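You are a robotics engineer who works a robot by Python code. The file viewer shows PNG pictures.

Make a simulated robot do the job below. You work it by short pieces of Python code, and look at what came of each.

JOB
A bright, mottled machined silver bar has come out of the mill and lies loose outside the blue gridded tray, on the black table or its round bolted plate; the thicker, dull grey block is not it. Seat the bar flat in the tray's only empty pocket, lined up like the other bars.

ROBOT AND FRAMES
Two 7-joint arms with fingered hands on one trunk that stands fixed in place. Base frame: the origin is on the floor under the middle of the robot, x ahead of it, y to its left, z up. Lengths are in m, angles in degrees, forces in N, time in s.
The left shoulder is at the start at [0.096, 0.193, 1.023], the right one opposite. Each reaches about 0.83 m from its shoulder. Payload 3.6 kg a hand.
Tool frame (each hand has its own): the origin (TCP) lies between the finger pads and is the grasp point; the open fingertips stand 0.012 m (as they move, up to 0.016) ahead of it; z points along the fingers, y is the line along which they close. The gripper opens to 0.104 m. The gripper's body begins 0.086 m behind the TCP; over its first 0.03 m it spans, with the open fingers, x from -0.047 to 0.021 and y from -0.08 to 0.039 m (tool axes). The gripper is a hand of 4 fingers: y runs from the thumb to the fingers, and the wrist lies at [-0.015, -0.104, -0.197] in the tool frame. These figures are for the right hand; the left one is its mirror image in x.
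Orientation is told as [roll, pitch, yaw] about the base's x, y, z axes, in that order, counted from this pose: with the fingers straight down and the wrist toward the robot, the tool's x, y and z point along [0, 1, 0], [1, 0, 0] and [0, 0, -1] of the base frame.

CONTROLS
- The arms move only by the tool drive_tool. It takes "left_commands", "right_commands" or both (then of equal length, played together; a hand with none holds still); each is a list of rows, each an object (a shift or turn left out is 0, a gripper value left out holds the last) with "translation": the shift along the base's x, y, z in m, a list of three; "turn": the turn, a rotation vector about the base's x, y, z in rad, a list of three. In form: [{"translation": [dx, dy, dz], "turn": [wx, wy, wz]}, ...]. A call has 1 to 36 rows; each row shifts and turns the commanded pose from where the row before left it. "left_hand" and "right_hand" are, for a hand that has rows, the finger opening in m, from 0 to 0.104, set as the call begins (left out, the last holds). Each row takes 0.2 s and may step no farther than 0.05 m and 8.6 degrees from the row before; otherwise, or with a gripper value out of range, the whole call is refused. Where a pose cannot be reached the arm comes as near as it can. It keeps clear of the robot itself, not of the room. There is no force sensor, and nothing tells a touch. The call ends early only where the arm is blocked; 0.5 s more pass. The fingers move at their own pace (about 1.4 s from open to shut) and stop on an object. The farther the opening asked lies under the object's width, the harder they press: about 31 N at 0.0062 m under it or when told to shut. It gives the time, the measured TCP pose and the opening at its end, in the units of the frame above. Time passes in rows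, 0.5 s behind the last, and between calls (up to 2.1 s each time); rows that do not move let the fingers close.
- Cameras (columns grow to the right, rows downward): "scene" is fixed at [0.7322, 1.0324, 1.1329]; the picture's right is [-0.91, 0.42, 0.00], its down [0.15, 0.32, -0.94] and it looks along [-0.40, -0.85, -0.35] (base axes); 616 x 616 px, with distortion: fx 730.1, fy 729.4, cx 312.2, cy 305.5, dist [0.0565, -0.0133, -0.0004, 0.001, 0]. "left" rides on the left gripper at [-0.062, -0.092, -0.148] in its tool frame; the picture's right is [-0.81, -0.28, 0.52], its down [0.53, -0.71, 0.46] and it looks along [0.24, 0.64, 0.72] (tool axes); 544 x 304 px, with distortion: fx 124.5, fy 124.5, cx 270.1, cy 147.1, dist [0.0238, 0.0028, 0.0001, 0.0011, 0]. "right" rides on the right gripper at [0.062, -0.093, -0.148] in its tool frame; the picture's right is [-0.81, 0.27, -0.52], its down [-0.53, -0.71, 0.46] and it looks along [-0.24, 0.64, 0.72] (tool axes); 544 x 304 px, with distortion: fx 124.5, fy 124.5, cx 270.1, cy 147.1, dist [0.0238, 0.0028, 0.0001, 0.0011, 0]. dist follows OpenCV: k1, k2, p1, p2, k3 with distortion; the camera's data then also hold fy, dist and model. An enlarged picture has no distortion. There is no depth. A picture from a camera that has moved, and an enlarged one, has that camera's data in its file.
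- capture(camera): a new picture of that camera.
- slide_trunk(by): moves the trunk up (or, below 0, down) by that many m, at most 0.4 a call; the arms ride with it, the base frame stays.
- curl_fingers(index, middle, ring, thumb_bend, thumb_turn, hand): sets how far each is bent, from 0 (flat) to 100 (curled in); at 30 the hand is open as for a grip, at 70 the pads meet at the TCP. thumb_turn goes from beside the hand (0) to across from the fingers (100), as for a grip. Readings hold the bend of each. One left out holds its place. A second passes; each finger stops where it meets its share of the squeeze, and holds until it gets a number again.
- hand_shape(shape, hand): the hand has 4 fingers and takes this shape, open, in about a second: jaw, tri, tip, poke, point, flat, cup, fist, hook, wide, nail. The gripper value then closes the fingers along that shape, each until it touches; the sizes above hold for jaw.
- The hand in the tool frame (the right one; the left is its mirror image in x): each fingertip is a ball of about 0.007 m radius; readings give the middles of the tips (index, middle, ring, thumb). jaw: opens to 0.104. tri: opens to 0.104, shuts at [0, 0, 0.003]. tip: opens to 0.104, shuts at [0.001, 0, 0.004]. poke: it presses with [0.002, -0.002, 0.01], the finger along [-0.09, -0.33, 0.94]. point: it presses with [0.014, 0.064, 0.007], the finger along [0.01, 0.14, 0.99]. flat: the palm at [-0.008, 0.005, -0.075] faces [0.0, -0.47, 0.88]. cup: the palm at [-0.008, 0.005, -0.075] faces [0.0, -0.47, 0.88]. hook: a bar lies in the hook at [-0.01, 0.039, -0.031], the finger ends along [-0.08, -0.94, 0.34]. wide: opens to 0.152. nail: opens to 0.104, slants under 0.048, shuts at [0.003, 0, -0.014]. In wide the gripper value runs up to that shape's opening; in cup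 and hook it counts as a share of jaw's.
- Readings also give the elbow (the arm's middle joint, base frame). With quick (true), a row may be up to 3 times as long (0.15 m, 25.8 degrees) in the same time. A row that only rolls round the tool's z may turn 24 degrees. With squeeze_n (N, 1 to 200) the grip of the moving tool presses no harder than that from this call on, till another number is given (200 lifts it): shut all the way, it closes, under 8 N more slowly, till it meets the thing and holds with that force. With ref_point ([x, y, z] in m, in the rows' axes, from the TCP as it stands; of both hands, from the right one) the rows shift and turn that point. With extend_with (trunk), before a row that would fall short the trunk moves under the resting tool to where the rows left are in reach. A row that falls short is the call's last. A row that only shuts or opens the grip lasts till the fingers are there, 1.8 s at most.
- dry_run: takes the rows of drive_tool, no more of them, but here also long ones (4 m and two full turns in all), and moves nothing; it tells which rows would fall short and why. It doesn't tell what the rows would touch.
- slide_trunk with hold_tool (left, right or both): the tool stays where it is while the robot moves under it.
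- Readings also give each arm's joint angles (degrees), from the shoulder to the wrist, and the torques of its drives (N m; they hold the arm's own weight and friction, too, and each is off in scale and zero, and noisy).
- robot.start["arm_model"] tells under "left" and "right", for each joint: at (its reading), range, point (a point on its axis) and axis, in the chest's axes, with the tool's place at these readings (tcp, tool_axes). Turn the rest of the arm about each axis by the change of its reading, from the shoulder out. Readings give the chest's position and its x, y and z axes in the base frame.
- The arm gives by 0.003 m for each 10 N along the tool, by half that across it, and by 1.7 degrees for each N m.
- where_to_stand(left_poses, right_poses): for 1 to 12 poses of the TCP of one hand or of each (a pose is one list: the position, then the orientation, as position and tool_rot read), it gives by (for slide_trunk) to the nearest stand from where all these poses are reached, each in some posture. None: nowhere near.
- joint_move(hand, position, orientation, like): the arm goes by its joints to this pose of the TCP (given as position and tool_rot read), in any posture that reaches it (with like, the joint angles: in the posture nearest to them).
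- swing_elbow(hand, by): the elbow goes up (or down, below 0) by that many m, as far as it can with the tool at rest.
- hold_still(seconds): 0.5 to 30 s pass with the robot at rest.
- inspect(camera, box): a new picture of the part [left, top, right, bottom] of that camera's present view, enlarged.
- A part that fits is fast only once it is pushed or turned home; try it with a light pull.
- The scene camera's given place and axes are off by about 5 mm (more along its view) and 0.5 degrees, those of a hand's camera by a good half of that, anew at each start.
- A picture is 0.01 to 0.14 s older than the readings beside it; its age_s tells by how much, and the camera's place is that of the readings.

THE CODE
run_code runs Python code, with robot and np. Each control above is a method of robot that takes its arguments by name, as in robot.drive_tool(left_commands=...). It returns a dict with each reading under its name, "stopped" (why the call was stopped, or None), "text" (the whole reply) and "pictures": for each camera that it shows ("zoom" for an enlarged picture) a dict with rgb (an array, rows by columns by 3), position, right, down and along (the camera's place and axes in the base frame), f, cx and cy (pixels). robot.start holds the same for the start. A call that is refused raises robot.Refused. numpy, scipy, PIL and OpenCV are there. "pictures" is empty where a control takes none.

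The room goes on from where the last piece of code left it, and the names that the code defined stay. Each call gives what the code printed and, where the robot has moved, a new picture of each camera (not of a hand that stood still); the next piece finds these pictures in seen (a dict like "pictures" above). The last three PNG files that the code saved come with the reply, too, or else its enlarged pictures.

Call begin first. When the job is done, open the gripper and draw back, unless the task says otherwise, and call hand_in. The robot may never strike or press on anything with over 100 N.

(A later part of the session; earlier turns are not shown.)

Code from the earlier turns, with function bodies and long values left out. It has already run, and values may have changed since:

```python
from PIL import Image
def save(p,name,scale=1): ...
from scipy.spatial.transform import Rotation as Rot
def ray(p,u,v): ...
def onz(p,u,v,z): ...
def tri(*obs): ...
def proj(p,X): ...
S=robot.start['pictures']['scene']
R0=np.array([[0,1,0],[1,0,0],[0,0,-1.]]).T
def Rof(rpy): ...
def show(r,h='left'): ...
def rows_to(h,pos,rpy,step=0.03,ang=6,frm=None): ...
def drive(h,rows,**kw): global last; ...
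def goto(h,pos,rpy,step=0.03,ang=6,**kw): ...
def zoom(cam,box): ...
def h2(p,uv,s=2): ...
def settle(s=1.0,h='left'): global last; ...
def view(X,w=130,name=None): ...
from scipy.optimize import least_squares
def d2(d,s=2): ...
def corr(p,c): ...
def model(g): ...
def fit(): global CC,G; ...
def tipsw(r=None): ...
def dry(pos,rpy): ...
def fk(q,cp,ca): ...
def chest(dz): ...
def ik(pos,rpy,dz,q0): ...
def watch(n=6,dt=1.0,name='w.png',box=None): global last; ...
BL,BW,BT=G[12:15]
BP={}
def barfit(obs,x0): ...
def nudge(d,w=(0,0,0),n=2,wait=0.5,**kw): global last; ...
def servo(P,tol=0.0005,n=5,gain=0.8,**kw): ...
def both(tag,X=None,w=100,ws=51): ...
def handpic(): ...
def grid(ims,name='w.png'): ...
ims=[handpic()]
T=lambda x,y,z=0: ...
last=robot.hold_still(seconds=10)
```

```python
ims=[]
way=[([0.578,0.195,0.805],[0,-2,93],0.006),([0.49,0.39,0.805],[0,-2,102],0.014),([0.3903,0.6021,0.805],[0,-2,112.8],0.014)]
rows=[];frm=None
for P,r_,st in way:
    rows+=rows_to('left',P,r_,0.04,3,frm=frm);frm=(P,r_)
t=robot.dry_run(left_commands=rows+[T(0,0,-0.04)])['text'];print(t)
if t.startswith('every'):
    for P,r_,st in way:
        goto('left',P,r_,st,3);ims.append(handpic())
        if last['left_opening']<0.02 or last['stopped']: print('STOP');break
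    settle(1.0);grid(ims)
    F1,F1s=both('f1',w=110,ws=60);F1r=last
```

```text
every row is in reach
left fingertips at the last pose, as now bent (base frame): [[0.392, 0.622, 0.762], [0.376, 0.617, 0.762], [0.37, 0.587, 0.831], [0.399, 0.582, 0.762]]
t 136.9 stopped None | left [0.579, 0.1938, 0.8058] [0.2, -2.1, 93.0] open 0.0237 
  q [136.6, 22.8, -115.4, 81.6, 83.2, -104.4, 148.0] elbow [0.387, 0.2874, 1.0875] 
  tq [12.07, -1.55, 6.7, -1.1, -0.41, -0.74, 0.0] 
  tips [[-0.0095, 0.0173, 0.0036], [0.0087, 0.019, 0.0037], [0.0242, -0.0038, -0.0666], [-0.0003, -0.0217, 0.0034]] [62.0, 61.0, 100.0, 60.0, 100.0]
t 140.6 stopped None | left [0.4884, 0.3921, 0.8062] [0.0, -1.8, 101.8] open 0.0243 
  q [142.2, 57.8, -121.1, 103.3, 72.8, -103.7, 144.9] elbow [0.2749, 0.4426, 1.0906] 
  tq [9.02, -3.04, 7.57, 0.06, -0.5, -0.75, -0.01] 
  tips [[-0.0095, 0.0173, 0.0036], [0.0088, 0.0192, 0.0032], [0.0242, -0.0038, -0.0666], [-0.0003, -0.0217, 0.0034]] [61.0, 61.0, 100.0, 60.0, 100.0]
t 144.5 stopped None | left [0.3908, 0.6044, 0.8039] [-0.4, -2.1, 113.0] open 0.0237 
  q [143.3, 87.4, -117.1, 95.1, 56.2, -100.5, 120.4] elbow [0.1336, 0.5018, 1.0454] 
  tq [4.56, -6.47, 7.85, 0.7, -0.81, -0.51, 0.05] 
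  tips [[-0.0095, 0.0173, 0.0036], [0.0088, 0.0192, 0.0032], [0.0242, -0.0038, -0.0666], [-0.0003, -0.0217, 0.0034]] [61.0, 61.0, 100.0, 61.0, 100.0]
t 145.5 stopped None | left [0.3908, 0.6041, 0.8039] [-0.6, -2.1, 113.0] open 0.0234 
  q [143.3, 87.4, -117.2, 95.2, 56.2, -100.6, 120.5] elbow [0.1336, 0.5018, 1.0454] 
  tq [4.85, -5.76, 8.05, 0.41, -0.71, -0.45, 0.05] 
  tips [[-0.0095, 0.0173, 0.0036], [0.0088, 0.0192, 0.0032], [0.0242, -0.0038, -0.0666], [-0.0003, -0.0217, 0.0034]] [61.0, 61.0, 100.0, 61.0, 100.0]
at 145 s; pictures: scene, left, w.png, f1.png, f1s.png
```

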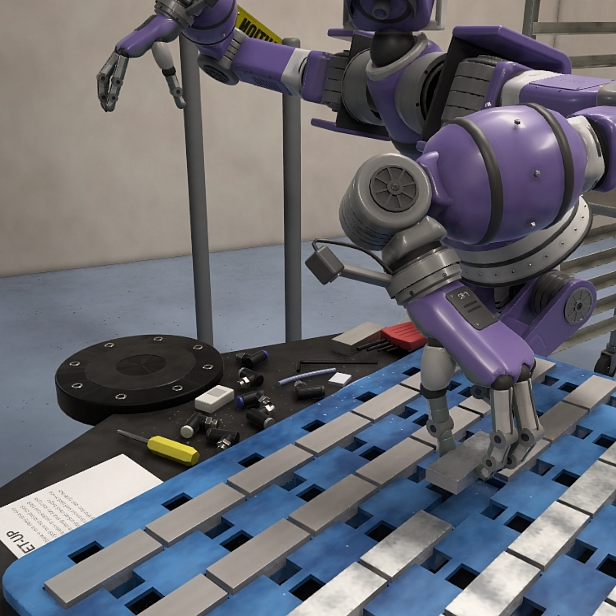

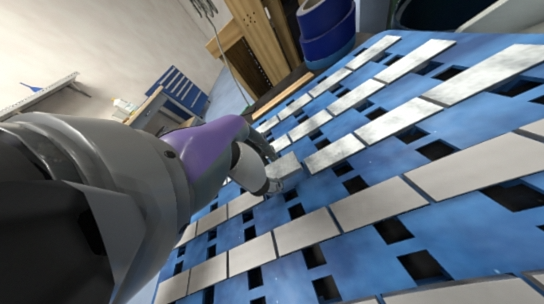

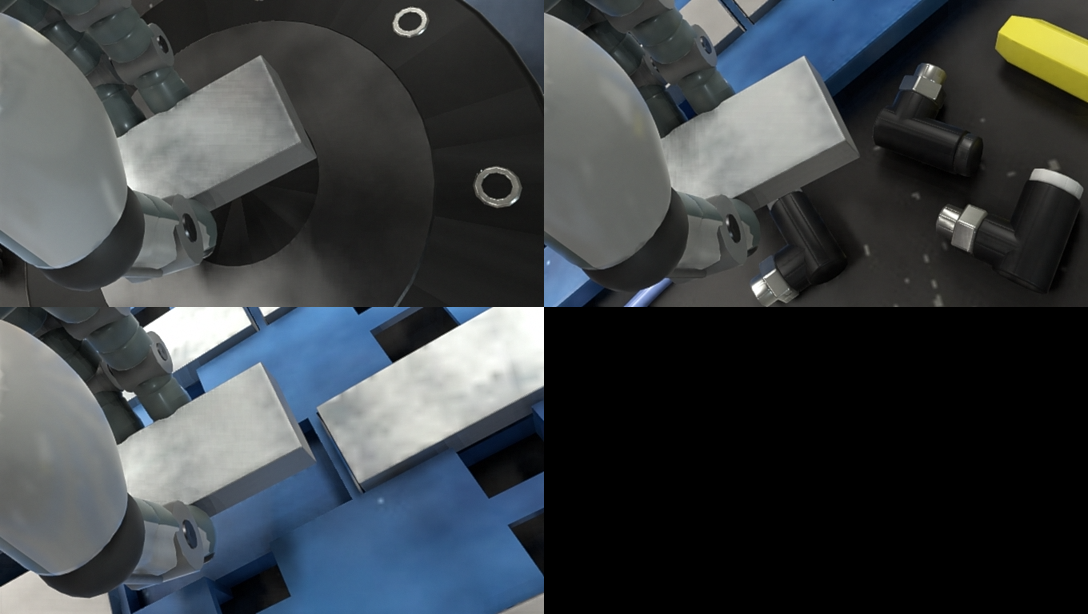

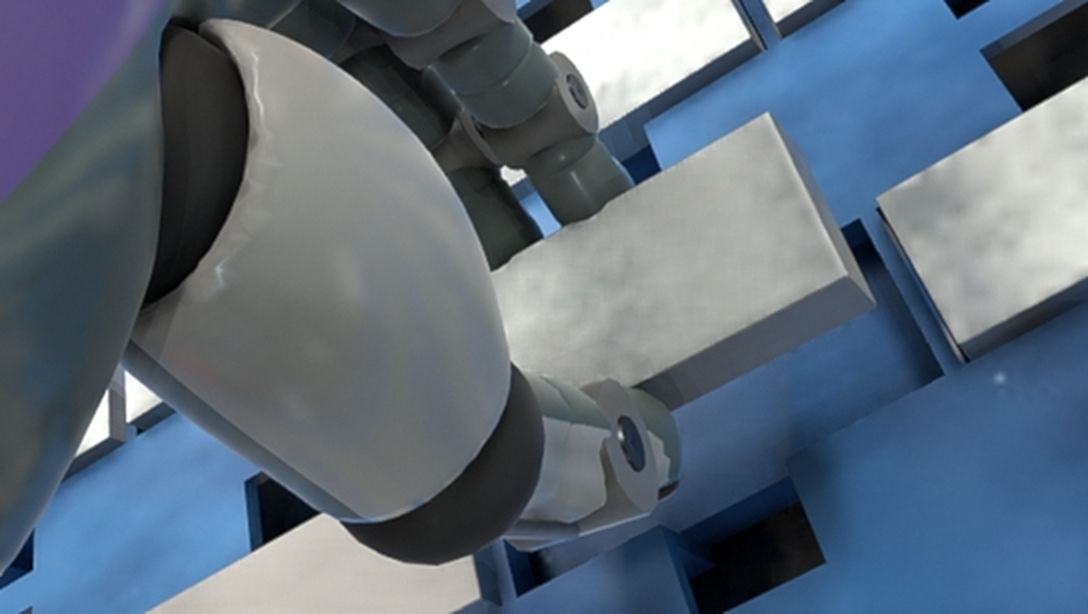

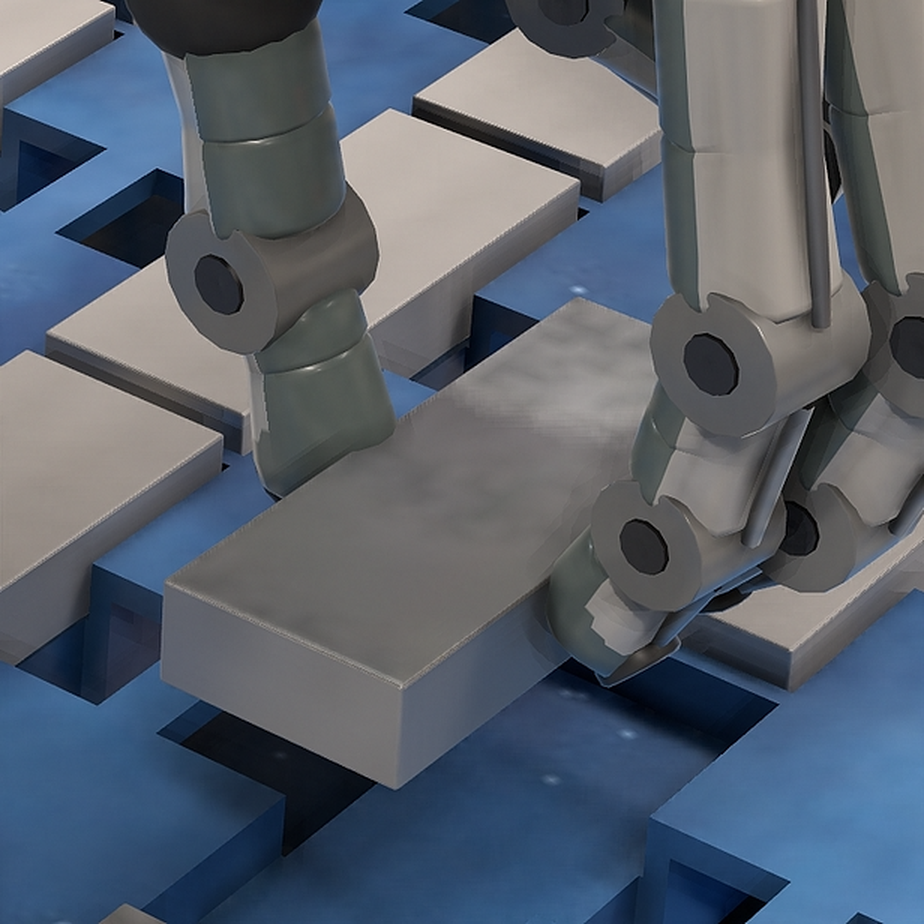

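```python
PM=model(G)
def relfit(obs,x0,verbose=True):
    # obs: (cam, picture, corner picks of bar and pocket, edge picks of bar)
    def res(v,pr=False):
        Rb=Rot.from_euler('xyz',v[3:6],degrees=True).as_matrix();r=[]
        W=lambda k: v[:3]+Rb@BP[k] if k in BP else PM[k]
        for i,(cam,p,d,ed) in enumerate(obs):
            e=v[6+6*i:12+6*i];q=corr(p,CC[cam]+e)
            rr=(proj(q,np.array([W(k) for k in d]))-np.array(list(d.values())))
            if pr: print(cam,dict(zip(d,rr.round(1).tolist())),(e[:3]*1e3).round(2))
            r+=list(rr.ravel()/0.7)
            for (k1,k2),uv in ed:
                a,b=proj(q,np.array([W(k1),W(k2)]));t=(b-a)/np.linalg.norm(b-a);dd=np.array(uv)-a
                r.append((t[0]*dd[1]-t[1]*dd[0])/0.7)
            r+=list(e[:3]/0.0003)+list(e[3:]/np.radians(0.08 if cam=='left' else 0.01))
        return np.array(r)
    s=least_squares(res,np.r_[x0,np.zeros(6*len(obs))],x_scale=np.r_[[1e-3]*3,[1]*3,[1e-3]*6*len(obs)])
    res(s.x,verbose);sd=np.sqrt(np.diag(np.linalg.inv(s.jac.T@s.jac)));v=s.x[:6]
    a=G[3];d=v[:3]-G[:3]
    print('bar',v,'sd',sd[:6]);print('along/across mm',round(1e3*(d[0]*np.cos(a)+d[1]*np.sin(a)),2),round(1e3*(-d[0]*np.sin(a)+d[1]*np.cos(a)),2),'bottom over tray top mm',round(1e3*(d[2]-BT/2),2),'dyaw',round(v[5]-np.degrees(a),2))
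    return v
def e2(lst,s): return [(k,((u+.5)/s-.5,(v+.5)/s-.5)) for k,(u,v) in lst]
bf=relfit([('scene',F1s,d2(dict(b1=(164,582),b4=(402,687),b2=(579,297),b1b=(161,679),b4b=(398,790),FL=(779,705),fnLi=(649,819),fnLo=(791,882),nnRi=(286,796),nnRo=(156,734)),1.5),e2([(('b4','b3'),(548,577))],1.5)),
 ('left',F1,d2(dict(b4=(768,112),b1=(848,274),b1b=(876,306),FR=(860,217),NR=(945,375),nnRi=(787,460),nnRo=(827,561),nnLi=(663,527),NL=(517,598))),e2([(('b1','b2'),(640,384)),(('b1b','b2b'),(680,408)),(('b4','b3'),(640,184))],2))],[.39,.602,.798,0,0,22.8])
Rt=Rof(F1r['left_tool_rot']);Rb=Rot.from_euler('xyz',bf[3:],degrees=True).as_matrix()
bin_=Rt.T@(bf[:3]-F1r['left_position']);Rin=Rt.T@Rb;print('in hand',bin_)
Rgoal=Rot.from_euler('z',G[3]).as_matrix()@Rin.T
rpy_goal=Rot.from_matrix(Rgoal@R0.T).as_euler('xyz',degrees=True)
Pgoal=np.array([G[0],G[1],G[2]+BT/2])-Rgoal@bin_
print('TCP with bar bottom level with tray top',Pgoal,rpy_goal)
```

```text
scene {'b1': [0.3, 0.2], 'b4': [0.2, 0.7], 'b2': [-0.2, -0.3], 'b1b': [0.2, 0.0], 'b4b': [-0.5, -1.8], 'FL': [0.4, 0.3], 'fnLi': [-0.4, -0.5], 'fnLo': [-1.2, 0.2], 'nnRi': [-0.1, -0.1], 'nnRo': [0.7, 0.5]} [0.09 0.01 0.15]
left {'b4': [0.1, -0.5], 'b1': [0.6, 0.9], 'b1b': [0.4, -0.1], 'FR': [-0.2, -0.1], 'NR': [0.7, -0.0], 'nnRi': [-1.5, -0.0], 'nnRo': [0.3, 0.7], 'nnLi': [-0.9, -1.3], 'NL': [0.3, 0.7]} [ 0.1   0.24 -0.27]
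bar [ 0.3905  0.6027  0.7967  1.5211  0.4213 21.4442] sd [0.0001 0.0001 0.0001 0.1989 0.1144 0.0906]
along/across mm 0.41 0.47 bottom over tray top mm 30.46 dyaw -1.42
in hand [ 0.0009 -0.0014  0.0071]
TCP with bar bottom level with tray top [0.3904 0.6037 0.7734] [ -0.9797  -0.568  114.4311]
at 145 s; pictures: none, as the robot has not moved
```

```python
def err():
    Rt=Rof(last['left_tool_rot']);c=np.array(last['left_position'])+Rt@bin_;Rb=Rt@Rin
    a=G[3];d=c-G[:3];e=Rot.from_matrix(Rot.from_euler('z',-a).as_matrix()@Rb).as_euler('xyz',degrees=True)
    print('   along %.2f across %.2f height %.2f | roll %.2f pitch %.2f yaw %.2f'%(1e3*(d[0]*np.cos(a)+d[1]*np.sin(a)),1e3*(-d[0]*np.sin(a)+d[1]*np.cos(a)),1e3*(d[2]-BT/2),*e))
def step(h,gain=1.0,n=4,rot=True,wait=0.8):
    e=Pgoal+[0,0,h]-np.array(last['left_position']);e[:2]*=gain
    w=np.degrees(Rot.from_matrix(Rgoal@Rof(last['left_tool_rot']).T).as_rotvec())*gain if rot else np.zeros(3)
    print('cmd',(e*1e3).round(1),w.round(2));nudge(e,w,n=n,wait=wait);err()
step(0.018,1.0,5)
step(0.012,0.6,4)
step(0.008,0.6,4)
H1,H1s=both('h1',w=110,ws=60);H1r=last
```

```text
cmd [ -0.4  -0.4 -12.5] [-1.25 -0.96  1.42]
147.6 None [0.3894, 0.6018, 0.7924] [-0.4, -0.7, 114.5] 0.0236 [[-0.0095, 0.0173, 0.0036], [0.0088, 0.0192, 0.0032], [0.0242, -0.0038, -0.0666], [0.0009, -0.0216, 0.0028]]
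   along -1.76 across -1.30 height 18.99 | roll 0.12 pitch 0.58 yaw 0.08
cmd [ 0.6  1.1 -7. ] [ 0.07 -0.35 -0.05]
149.4 None [0.3894, 0.6039, 0.7841] [-1.1, -0.6, 114.6] 0.0241 [[-0.0095, 0.0173, 0.0036], [0.0088, 0.0192, 0.0032], [0.0242, -0.0038, -0.0666], [0.0007, -0.0215, 0.0027]]
   along -0.86 across 0.62 height 10.69 | roll 0.04 pitch -0.12 yaw 0.17
cmd [ 0.6 -0.1 -2.7] [-0.05  0.06 -0.1 ]
151.2 None [0.3918, 0.6025, 0.7828] [-1.1, -0.6, 114.1] 0.0241 [[-0.0095, 0.0173, 0.0036], [0.0088, 0.0192, 0.0032], [0.0242, -0.0038, -0.0666], [0.0007, -0.0215, 0.0027]]
   along 0.80 across -1.59 height 9.39 | roll 0.04 pitch -0.12 yaw -0.33
at 151 s; pictures: scene, left, h1.png, h1s.png
```

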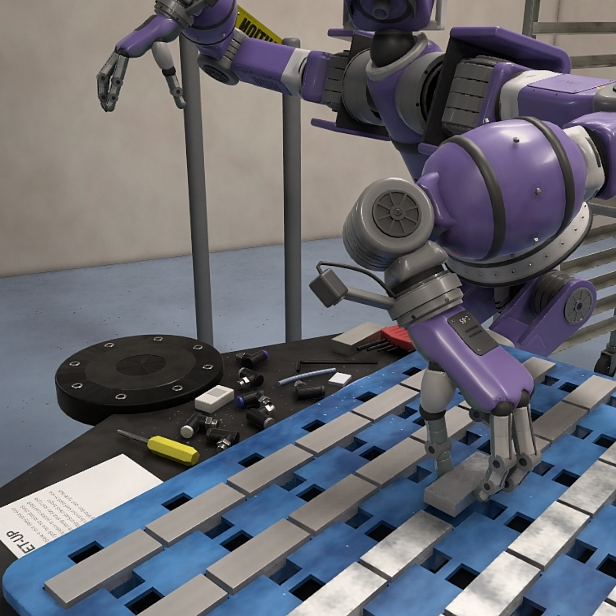

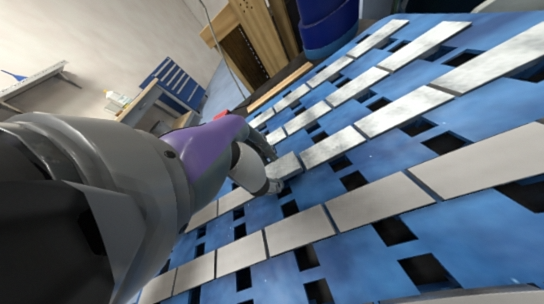

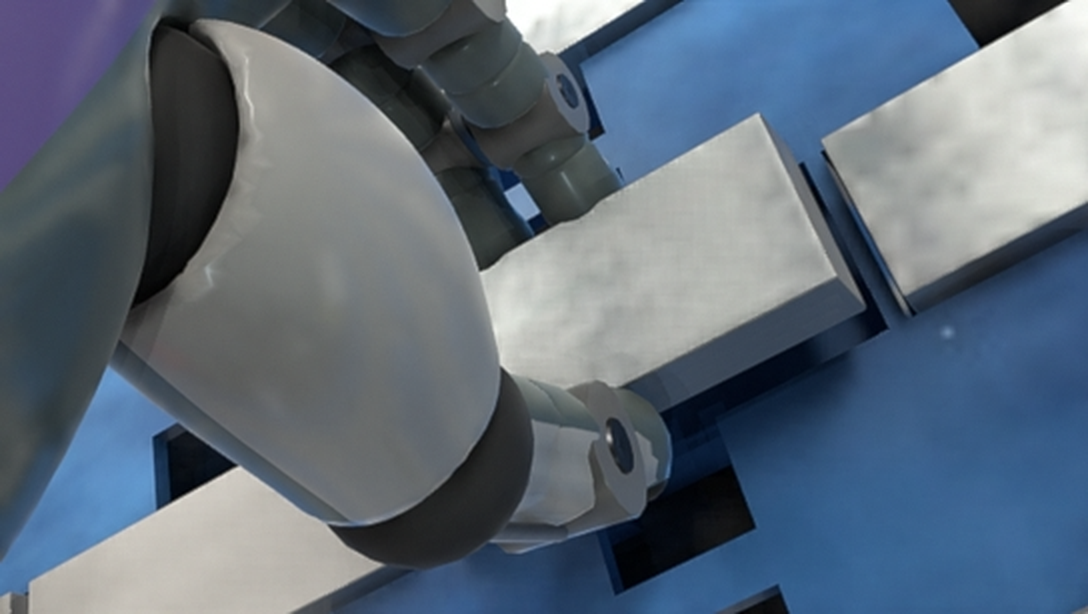

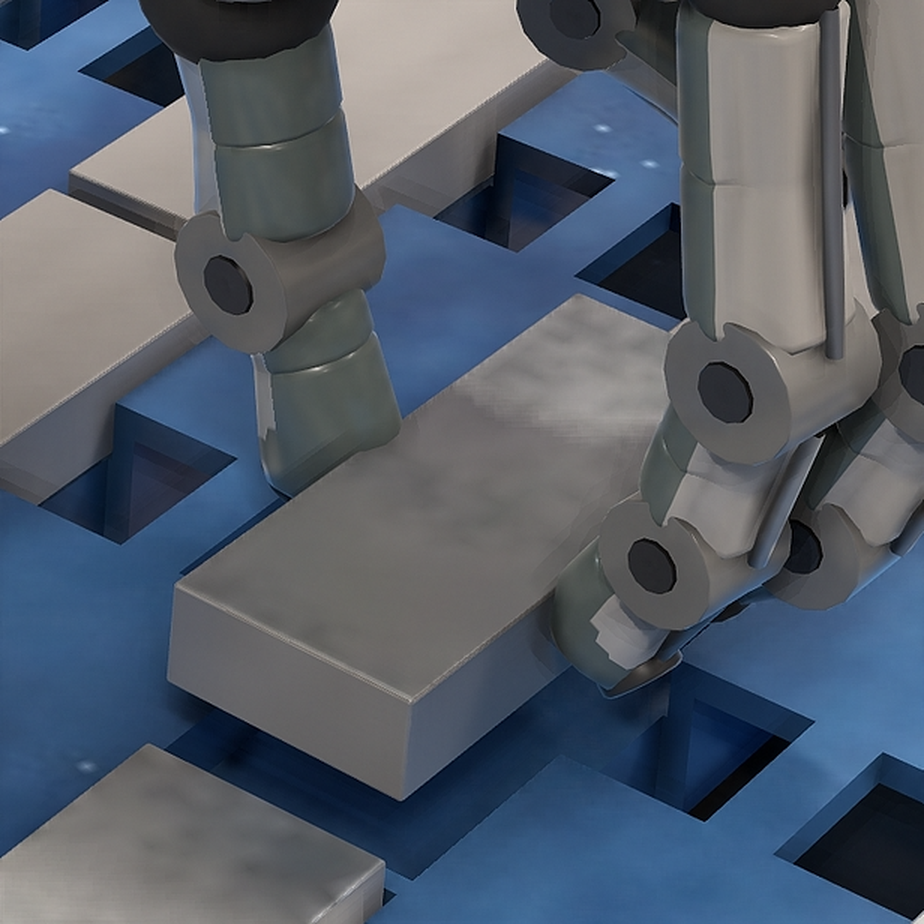

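```python
bf=relfit([('scene',H1s,d2(dict(b1=(174,585),b4=(411,702),b2=(578,293),b1b=(167,681),b4b=(401,801),FR=(413,880),fnRi=(557,755),fnLo=(815,722),fnRo=(704,822)),1.5),e2([(('b4','b3'),(553,590))],1.5)),
 ('left',H1,d2(dict(b4=(759,113),b1=(838,276),b1b=(866,308),NR=(888,329),nnRo=(756,529),nnLo=(620,596))),e2([(('b1','b2'),(625,387)),(('b1b','b2b'),(665,411)),(('b4','b3'),(626,186))],2))],[.39,.602,.776,0,0,22.8])
Rt=Rof(H1r['left_tool_rot']);Rb=Rot.from_euler('xyz',bf[3:],degrees=True).as_matrix()
print('in hand now',Rt.T@(bf[:3]-H1r['left_position']),'before',bin_,np.degrees(Rot.from_matrix(Rt.T@Rb@Rin.T).as_rotvec()))
err()
```

```text
scene {'b1': [0.1, 0.7], 'b4': [-0.3, 0.8], 'b2': [-0.2, 0.1], 'b1b': [0.1, -0.8], 'b4b': [0.4, -1.3], 'FR': [-0.5, 1.0], 'fnRi': [2.1, -0.6], 'fnLo': [-1.1, -0.1], 'fnRo': [-0.7, -0.1]} [0.12 0.02 0.08]
left {'b4': [0.2, -0.4], 'b1': [0.3, 0.6], 'b1b': [0.2, -0.1], 'NR': [1.1, 0.2], 'nnRo': [0.7, -0.4], 'nnLo': [-1.9, 0.0]} [ 0.43 -0.02 -0.24]
bar [ 0.391   0.602   0.7753 -0.4936 -0.2408 22.1571] sd [0.0001 0.0001 0.0001 0.2059 0.1173 0.0918]
along/across mm 0.55 -0.38 bottom over tray top mm 9.08 dyaw -0.7
in hand now [ 0.0011 -0.0002  0.0075] before [ 0.0009 -0.0014  0.0071] [ 0.5394 -0.109   0.3617]
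   along 0.80 across -1.59 height 9.39 | roll 0.04 pitch -0.12 yaw -0.33
at 151 s; pictures: none, as the robot has not moved
```

```python
for p,dd in ((F1,dict(b4=(768,112),b1=(848,274),b1b=(876,306))),(H1,dict(b4=(759,113),b1=(838,276),b1b=(866,308)))):
    print({k:(round((u-p['cx'])/p['f']*170,2),round((v-p['cy'])/p['f']*170,2)) for k,(u,v) in d2(dd).items()})
a=G[3];UA=np.array([np.cos(a),np.sin(a),0]);UC=np.array([-np.sin(a),np.cos(a),0]);UZ=np.array([0,0,1.])
nudge(-0.0004*UA+0.0002*UC-0.0058*UZ,w=[0,0,0.5],n=6,wait=1.0);err()
def pics(tag):
    a_=zoom('left',[255,135,355,215]);save(a_,tag+'.png',2)
    b_=zoom('scene',[405,445,525,565]);save(b_,tag+'s.png',1.5)
    return a_,b_
I1,I1s=pics('i1');I1r=last
```

```text
{'b4': (30.46, 4.91), 'b1': (41.46, 27.17), 'b1b': (45.3, 31.56)}
{'b4': (30.55, 5.07), 'b1': (41.4, 27.45), 'b1b': (45.25, 31.84)}
153.6 None [0.392, 0.6028, 0.7763] [-1.1, -0.5, 114.6] 0.0241 [[-0.0095, 0.0173, 0.0036], [0.0088, 0.0192, 0.0032], [0.0242, -0.0038, -0.0666], [0.0007, -0.0215, 0.0027]]
   along 1.11 across -1.41 height 2.89 | roll -0.06 pitch -0.12 yaw 0.17
at 154 s; pictures: scene, left, i1.png, i1s.png
```

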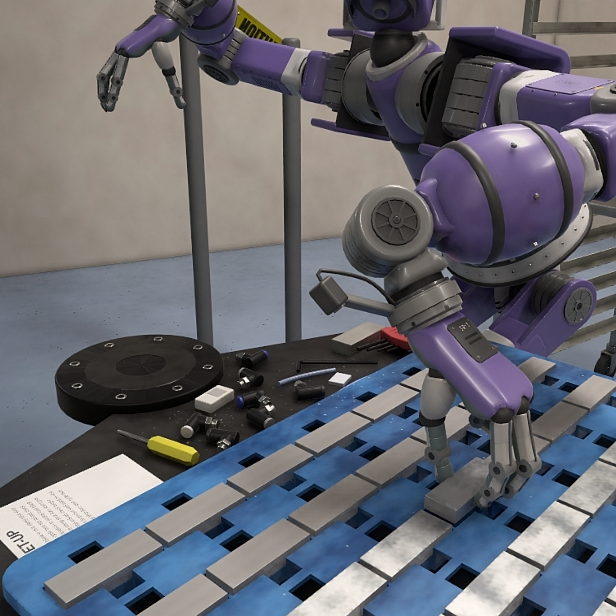

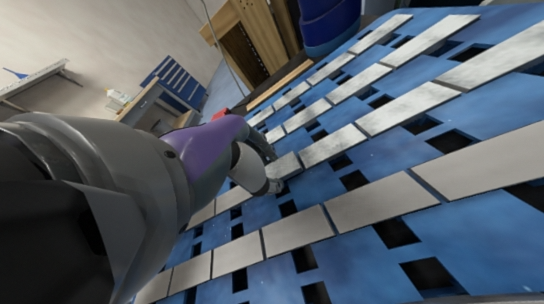

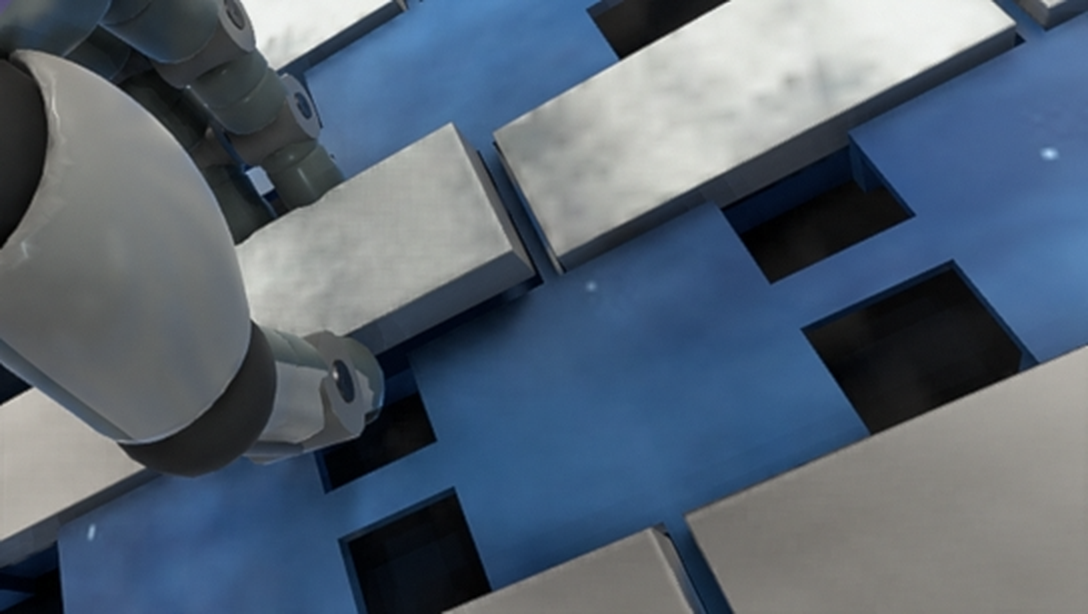

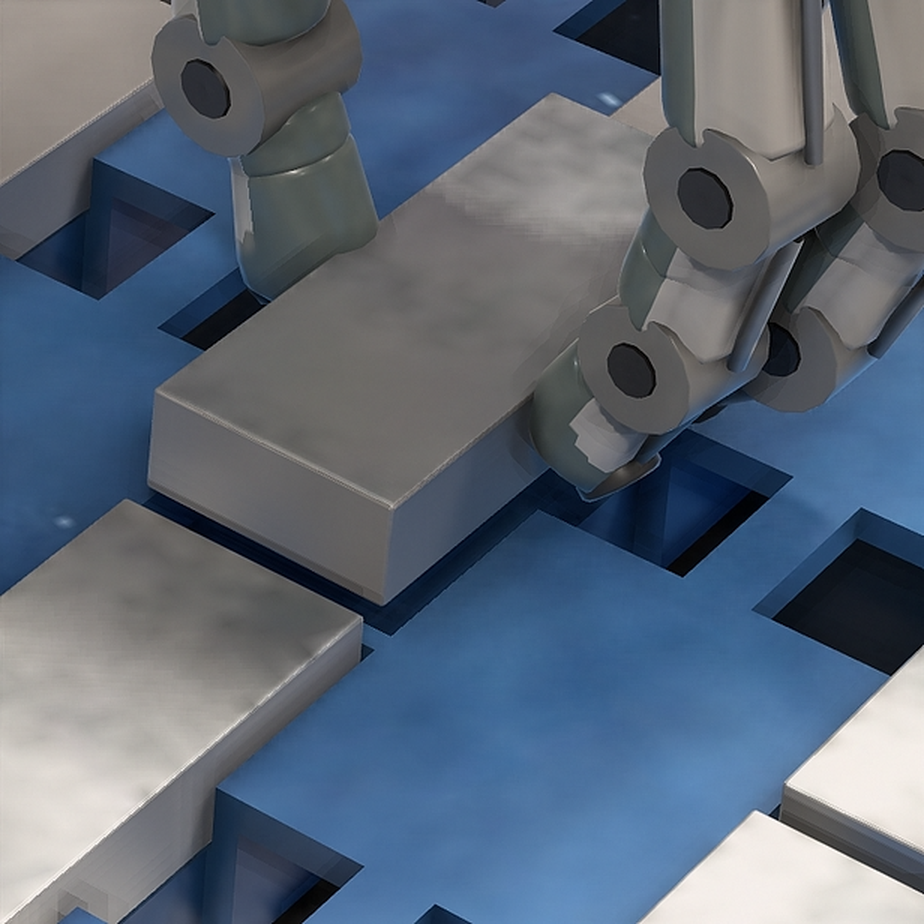

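```python
bf=relfit([('scene',I1s,d2(dict(b1=(155,390),b4=(391,507),b2=(553,93),b1b=(147,485),b4b=(382,606),FR=(390,635),fnRi=(538,509),fnLo=(793,477),fnRo=(682,577),nnRo=(158,328)),1.5),e2([(('b4','b3'),(530,397))],1.5)),
 ('left',I1,d2(dict(b4=(451,123),b1=(514,249),b1b=(537,275),NR=(543,283),nnRo=(438,441),nnLo=(326,493),nnRi=(408,354))),e2([(('b1','b2'),(345,335)),(('b1b','b2b'),(378,354)),(('b4','b3'),(345,181))],2))],[.39,.602,.77,0,0,22.8])
from PIL import ImageDraw
def overlay(p,cam,v,name,s,crop=None):
    im=Image.fromarray(np.asarray(p['rgb']).astype(np.uint8));im=im.resize((int(im.width*s),int(im.height*s)),Image.LANCZOS)
    im=im.point(lambda x:int(255*(x/255)**0.7));dr=ImageDraw.Draw(im);q=corr(p,CC[cam])
    Rb=Rot.from_euler('xyz',v[3:6],degrees=True).as_matrix()
    def poly(P,col):
        uv=(proj(q,np.array(P))+.5)*s-.5;dr.line([tuple(x) for x in np.r_[uv,uv[:1]]],fill=col,width=1)
    poly([PM[k] for k in('FL','FR','NR','NL')],(255,255,0))
    poly([v[:3]+Rb@BP[k] for k in('b1','b2','b3','b4')],(255,0,0))
    poly([v[:3]+Rb@BP[k+'b'] for k in('b1','b2','b3','b4')],(0,255,0))
    if crop: im=im.crop(crop)
    im.save(name)
overlay(I1s,'scene',bf,'o1.png',1.5);overlay(I1,'left',bf,'o2.png',4,(300,150,1300,1050))
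```

```text
scene {'b1': [-0.3, 0.6], 'b4': [0.3, 1.3], 'b2': [0.0, 0.2], 'b1b': [0.1, -0.7], 'b4b': [0.1, -1.2], 'FR': [0.4, 0.7], 'fnRi': [0.4, -0.2], 'fnLo': [-0.7, -0.4], 'fnRo': [-0.3, -0.3], 'nnRo': [0.1, 0.3]} [0.07 0.07 0.07]
left {'b4': [0.9, -0.6], 'b1': [-0.1, 0.5], 'b1b': [-0.7, -0.6], 'NR': [1.3, 0.2], 'nnRo': [0.1, -0.2], 'nnLo': [0.0, 0.3], 'nnRi': [-0.9, -0.3]} [ 0.43 -0.02 -0.12]
bar [ 0.3908  0.6024  0.7693 -0.5928 -0.3165 22.5311] sd [0.0001 0.0001 0.0001 0.2114 0.1199 0.0943]
along/across mm 0.54 0.05 bottom over tray top mm 3.05 dyaw -0.33
at 154 s; pictures: o1.png, o2.png
```

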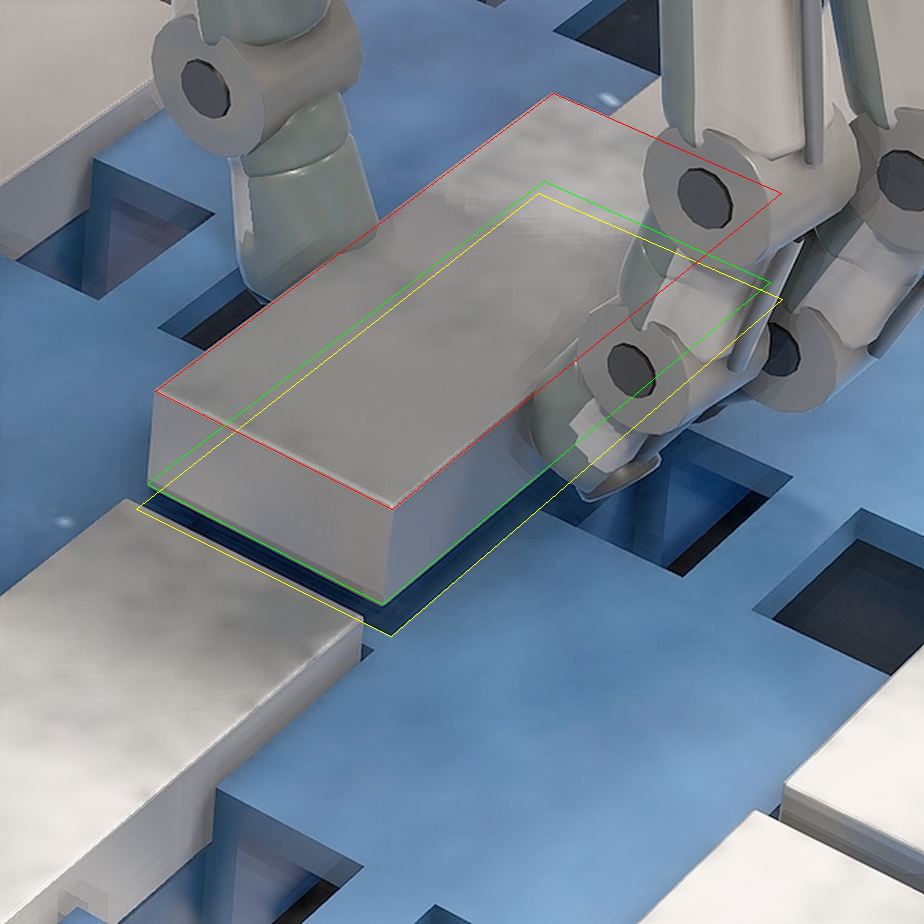

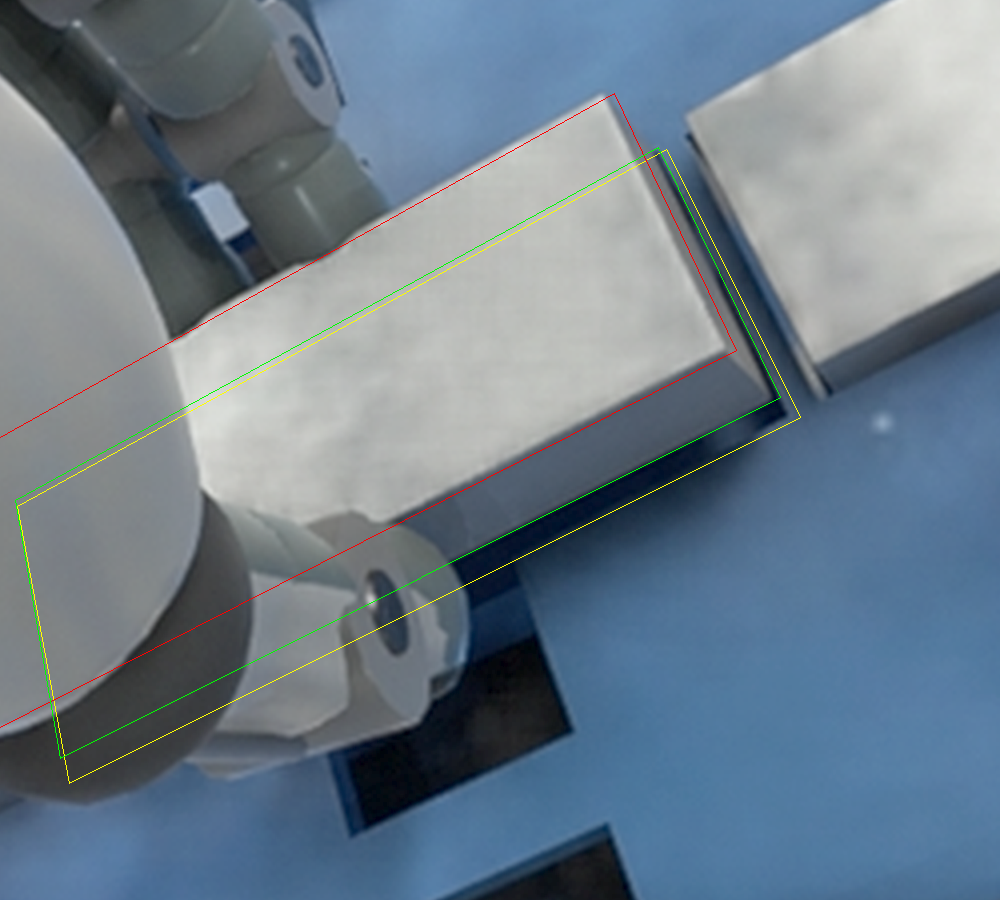

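```python
nudge(-0.0004*UA-0.005*UZ,w=[0,0,0.15],n=6,wait=1.0);err();print(last['left_joint torques'])
J1,J1s=pics('j1');J1r=last
```

```text
156.0 None [0.3917, 0.6045, 0.7709] [-1.1, -0.5, 114.6] 0.0241 [[-0.0095, 0.0173, 0.0036], [0.0088, 0.0192, 0.0032], [0.0242, -0.0038, -0.0666], [0.0007, -0.0215, 0.0027]]
   along 1.50 across 0.27 height -2.51 | roll -0.06 pitch -0.12 yaw 0.17
[4.71, -4.44, 7.43, 0.13, -0.56, -0.42, 0.02]
at 156 s; pictures: scene, left, j1.png, j1s.png
```

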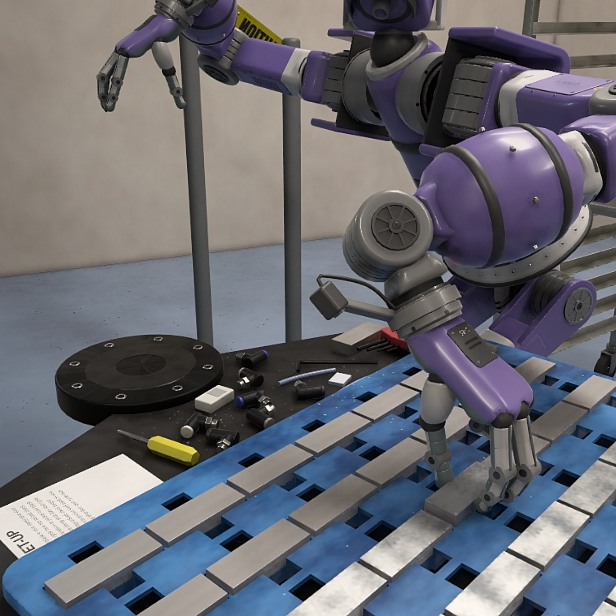

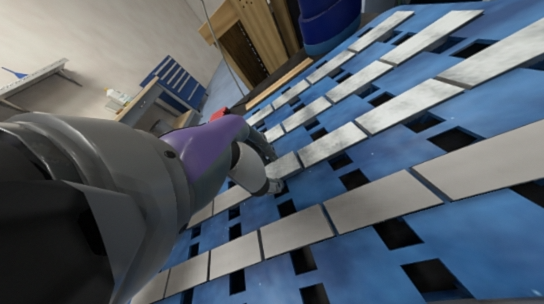

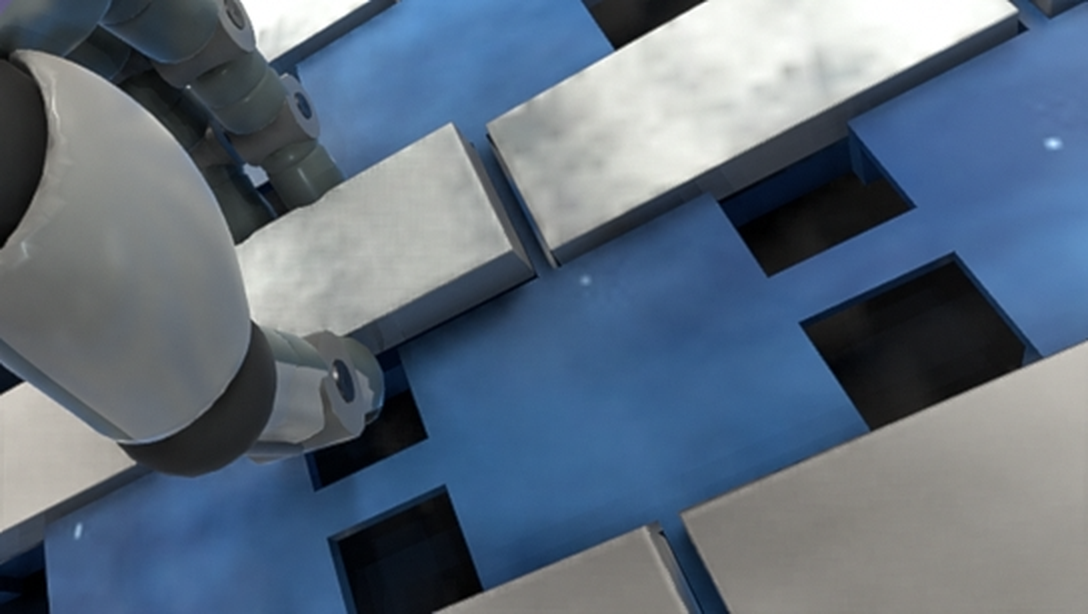

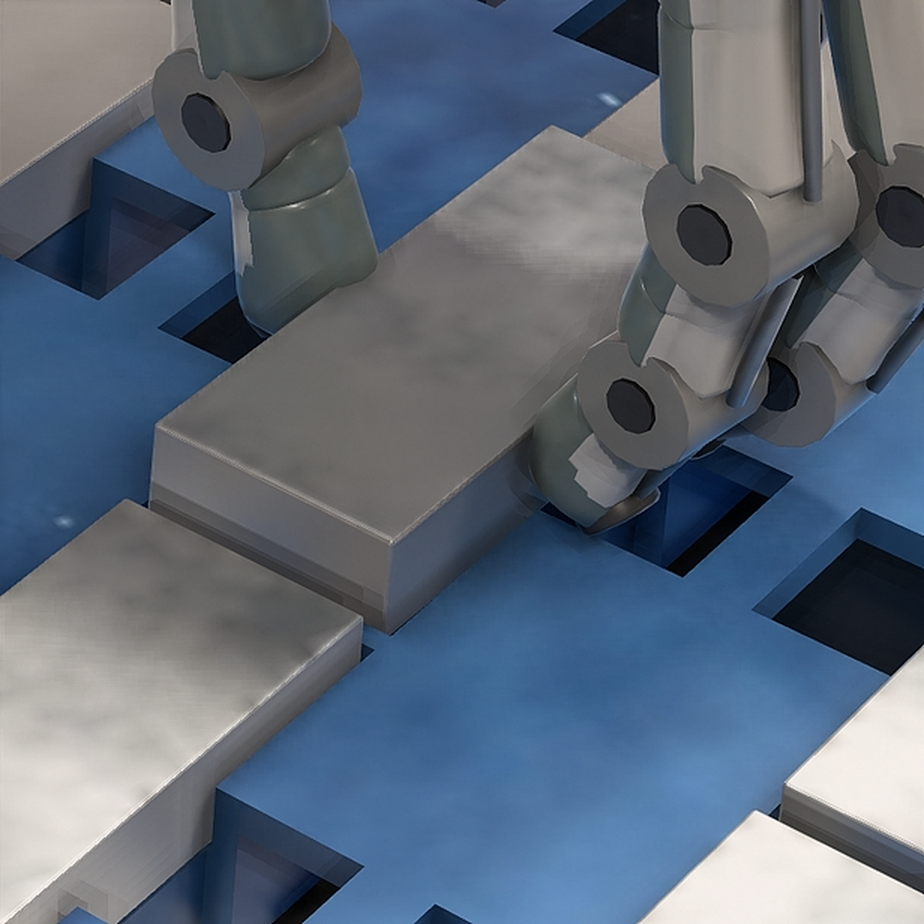

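```python
nudge(-0.0003*UA-0.0012*UZ,n=4,wait=1.0);err();print(last['left_joint torques'])
K1,K1s=pics('k1')
```

```text
157.9 None [0.3905, 0.6036, 0.7706] [-1.2, -0.6, 114.5] 0.0243 [[-0.0095, 0.0173, 0.0036], [0.0088, 0.0192, 0.0032], [0.0242, -0.0038, -0.0666], [0.0007, -0.0215, 0.0027]]
   along 0.05 across -0.08 height -2.82 | roll 0.04 pitch -0.22 yaw 0.07
[3.97, -3.83, 6.51, 0.52, -0.01, -0.45, -0.03]
at 158 s; pictures: scene, k1.png, k1s.png
```

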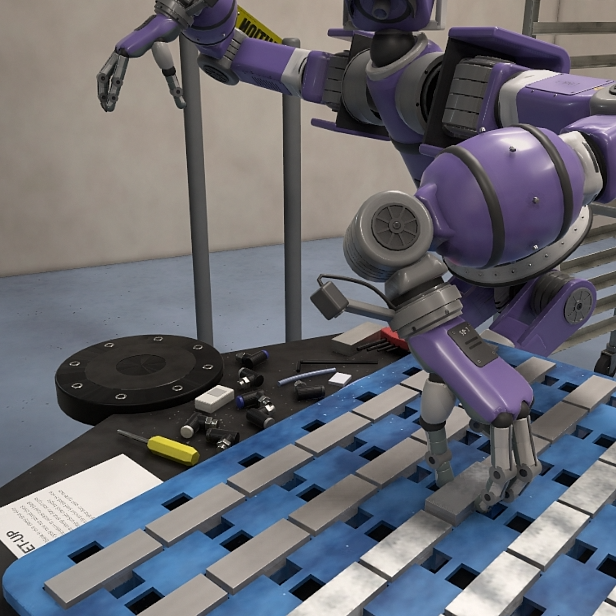

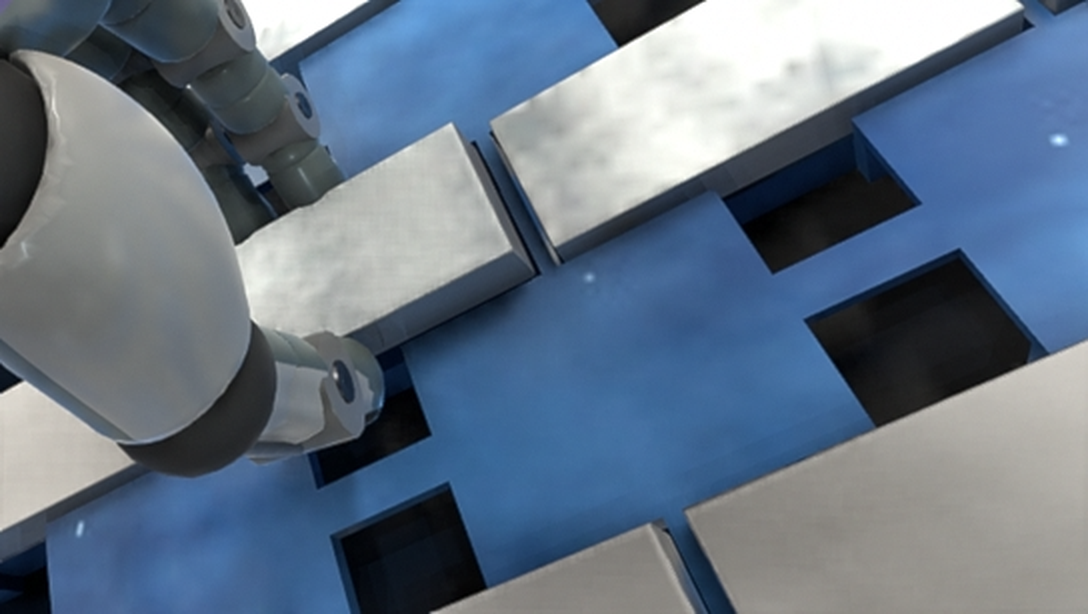

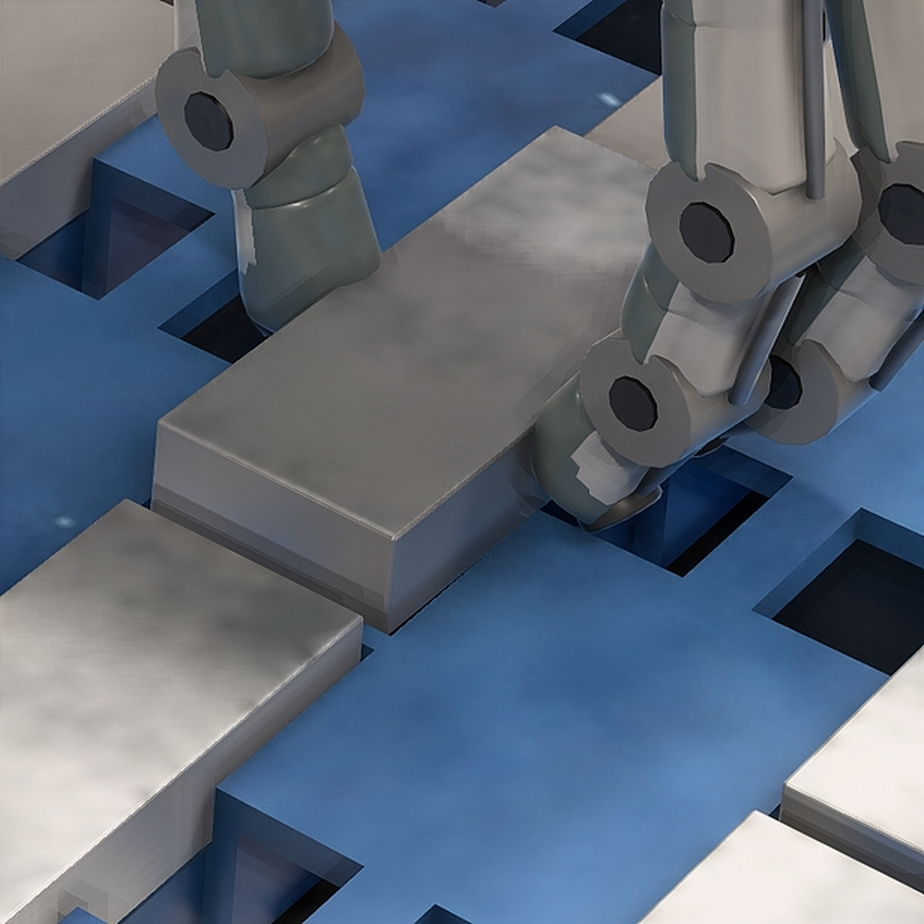

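```python
bf=relfit([('scene',K1s,d2(dict(b1=(159,420),b4=(393,539),b2=(554,126),FR=(390,635),fnLo=(793,477),fnRo=(682,577),nnRo=(158,328)),1.5),e2([(('b4','b3'),(533,428))],1.5)),
 ('left',K1,d2(dict(b4=(451,123),b1=(514,249),NR=(540,274),nnRo=(432,435),nnLo=(318,489),nnRi=(401,345))),e2([(('b1','b2'),(345,335)),(('b4','b3'),(345,181))],2))],[.39,.602,.765,0,0,22.8])
d=bf[:3]-G[:3]
if abs(d@UA)<0.0009 and abs(d@UC)<0.001 and d[2]-BT/2<-0.0008:
    nudge([0,0,0],n=6,wait=1.0,left_hand=0.036)
    L1,L1s=pics('l1')
```

```text
scene {'b1': [-0.7, -0.1], 'b4': [0.7, 0.3], 'b2': [0.2, 0.0], 'FR': [0.5, 0.7], 'fnLo': [-0.6, -0.5], 'fnRo': [-0.2, -0.4], 'nnRo': [0.2, 0.3]} [ 0.04  0.07 -0.  ]
left {'b4': [0.4, -0.9], 'b1': [-0.7, 0.2], 'NR': [1.3, -0.2], 'nnRo': [0.1, -0.1], 'nnLo': [-0.3, 0.2], 'nnRi': [-0.6, 0.4]} [ 0.35  0.23 -0.26]
bar [ 0.39    0.6021  0.7648 -0.8654 -0.8179 22.5408] sd [0.0001 0.0002 0.0001 0.3024 0.1348 0.0999]
along/across mm -0.31 0.09 bottom over tray top mm -1.48 dyaw -0.32
161.4 None [0.3903, 0.6041, 0.7708] [-1.2, -0.9, 114.5] 0.0354 [[-0.0086, 0.0249, 0.004], [0.0087, 0.0244, 0.0039], [0.0242, -0.0038, -0.0666], [0.001, -0.0288, 0.003]]
at 161 s; pictures: scene, left, l1.png, l1s.png
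```

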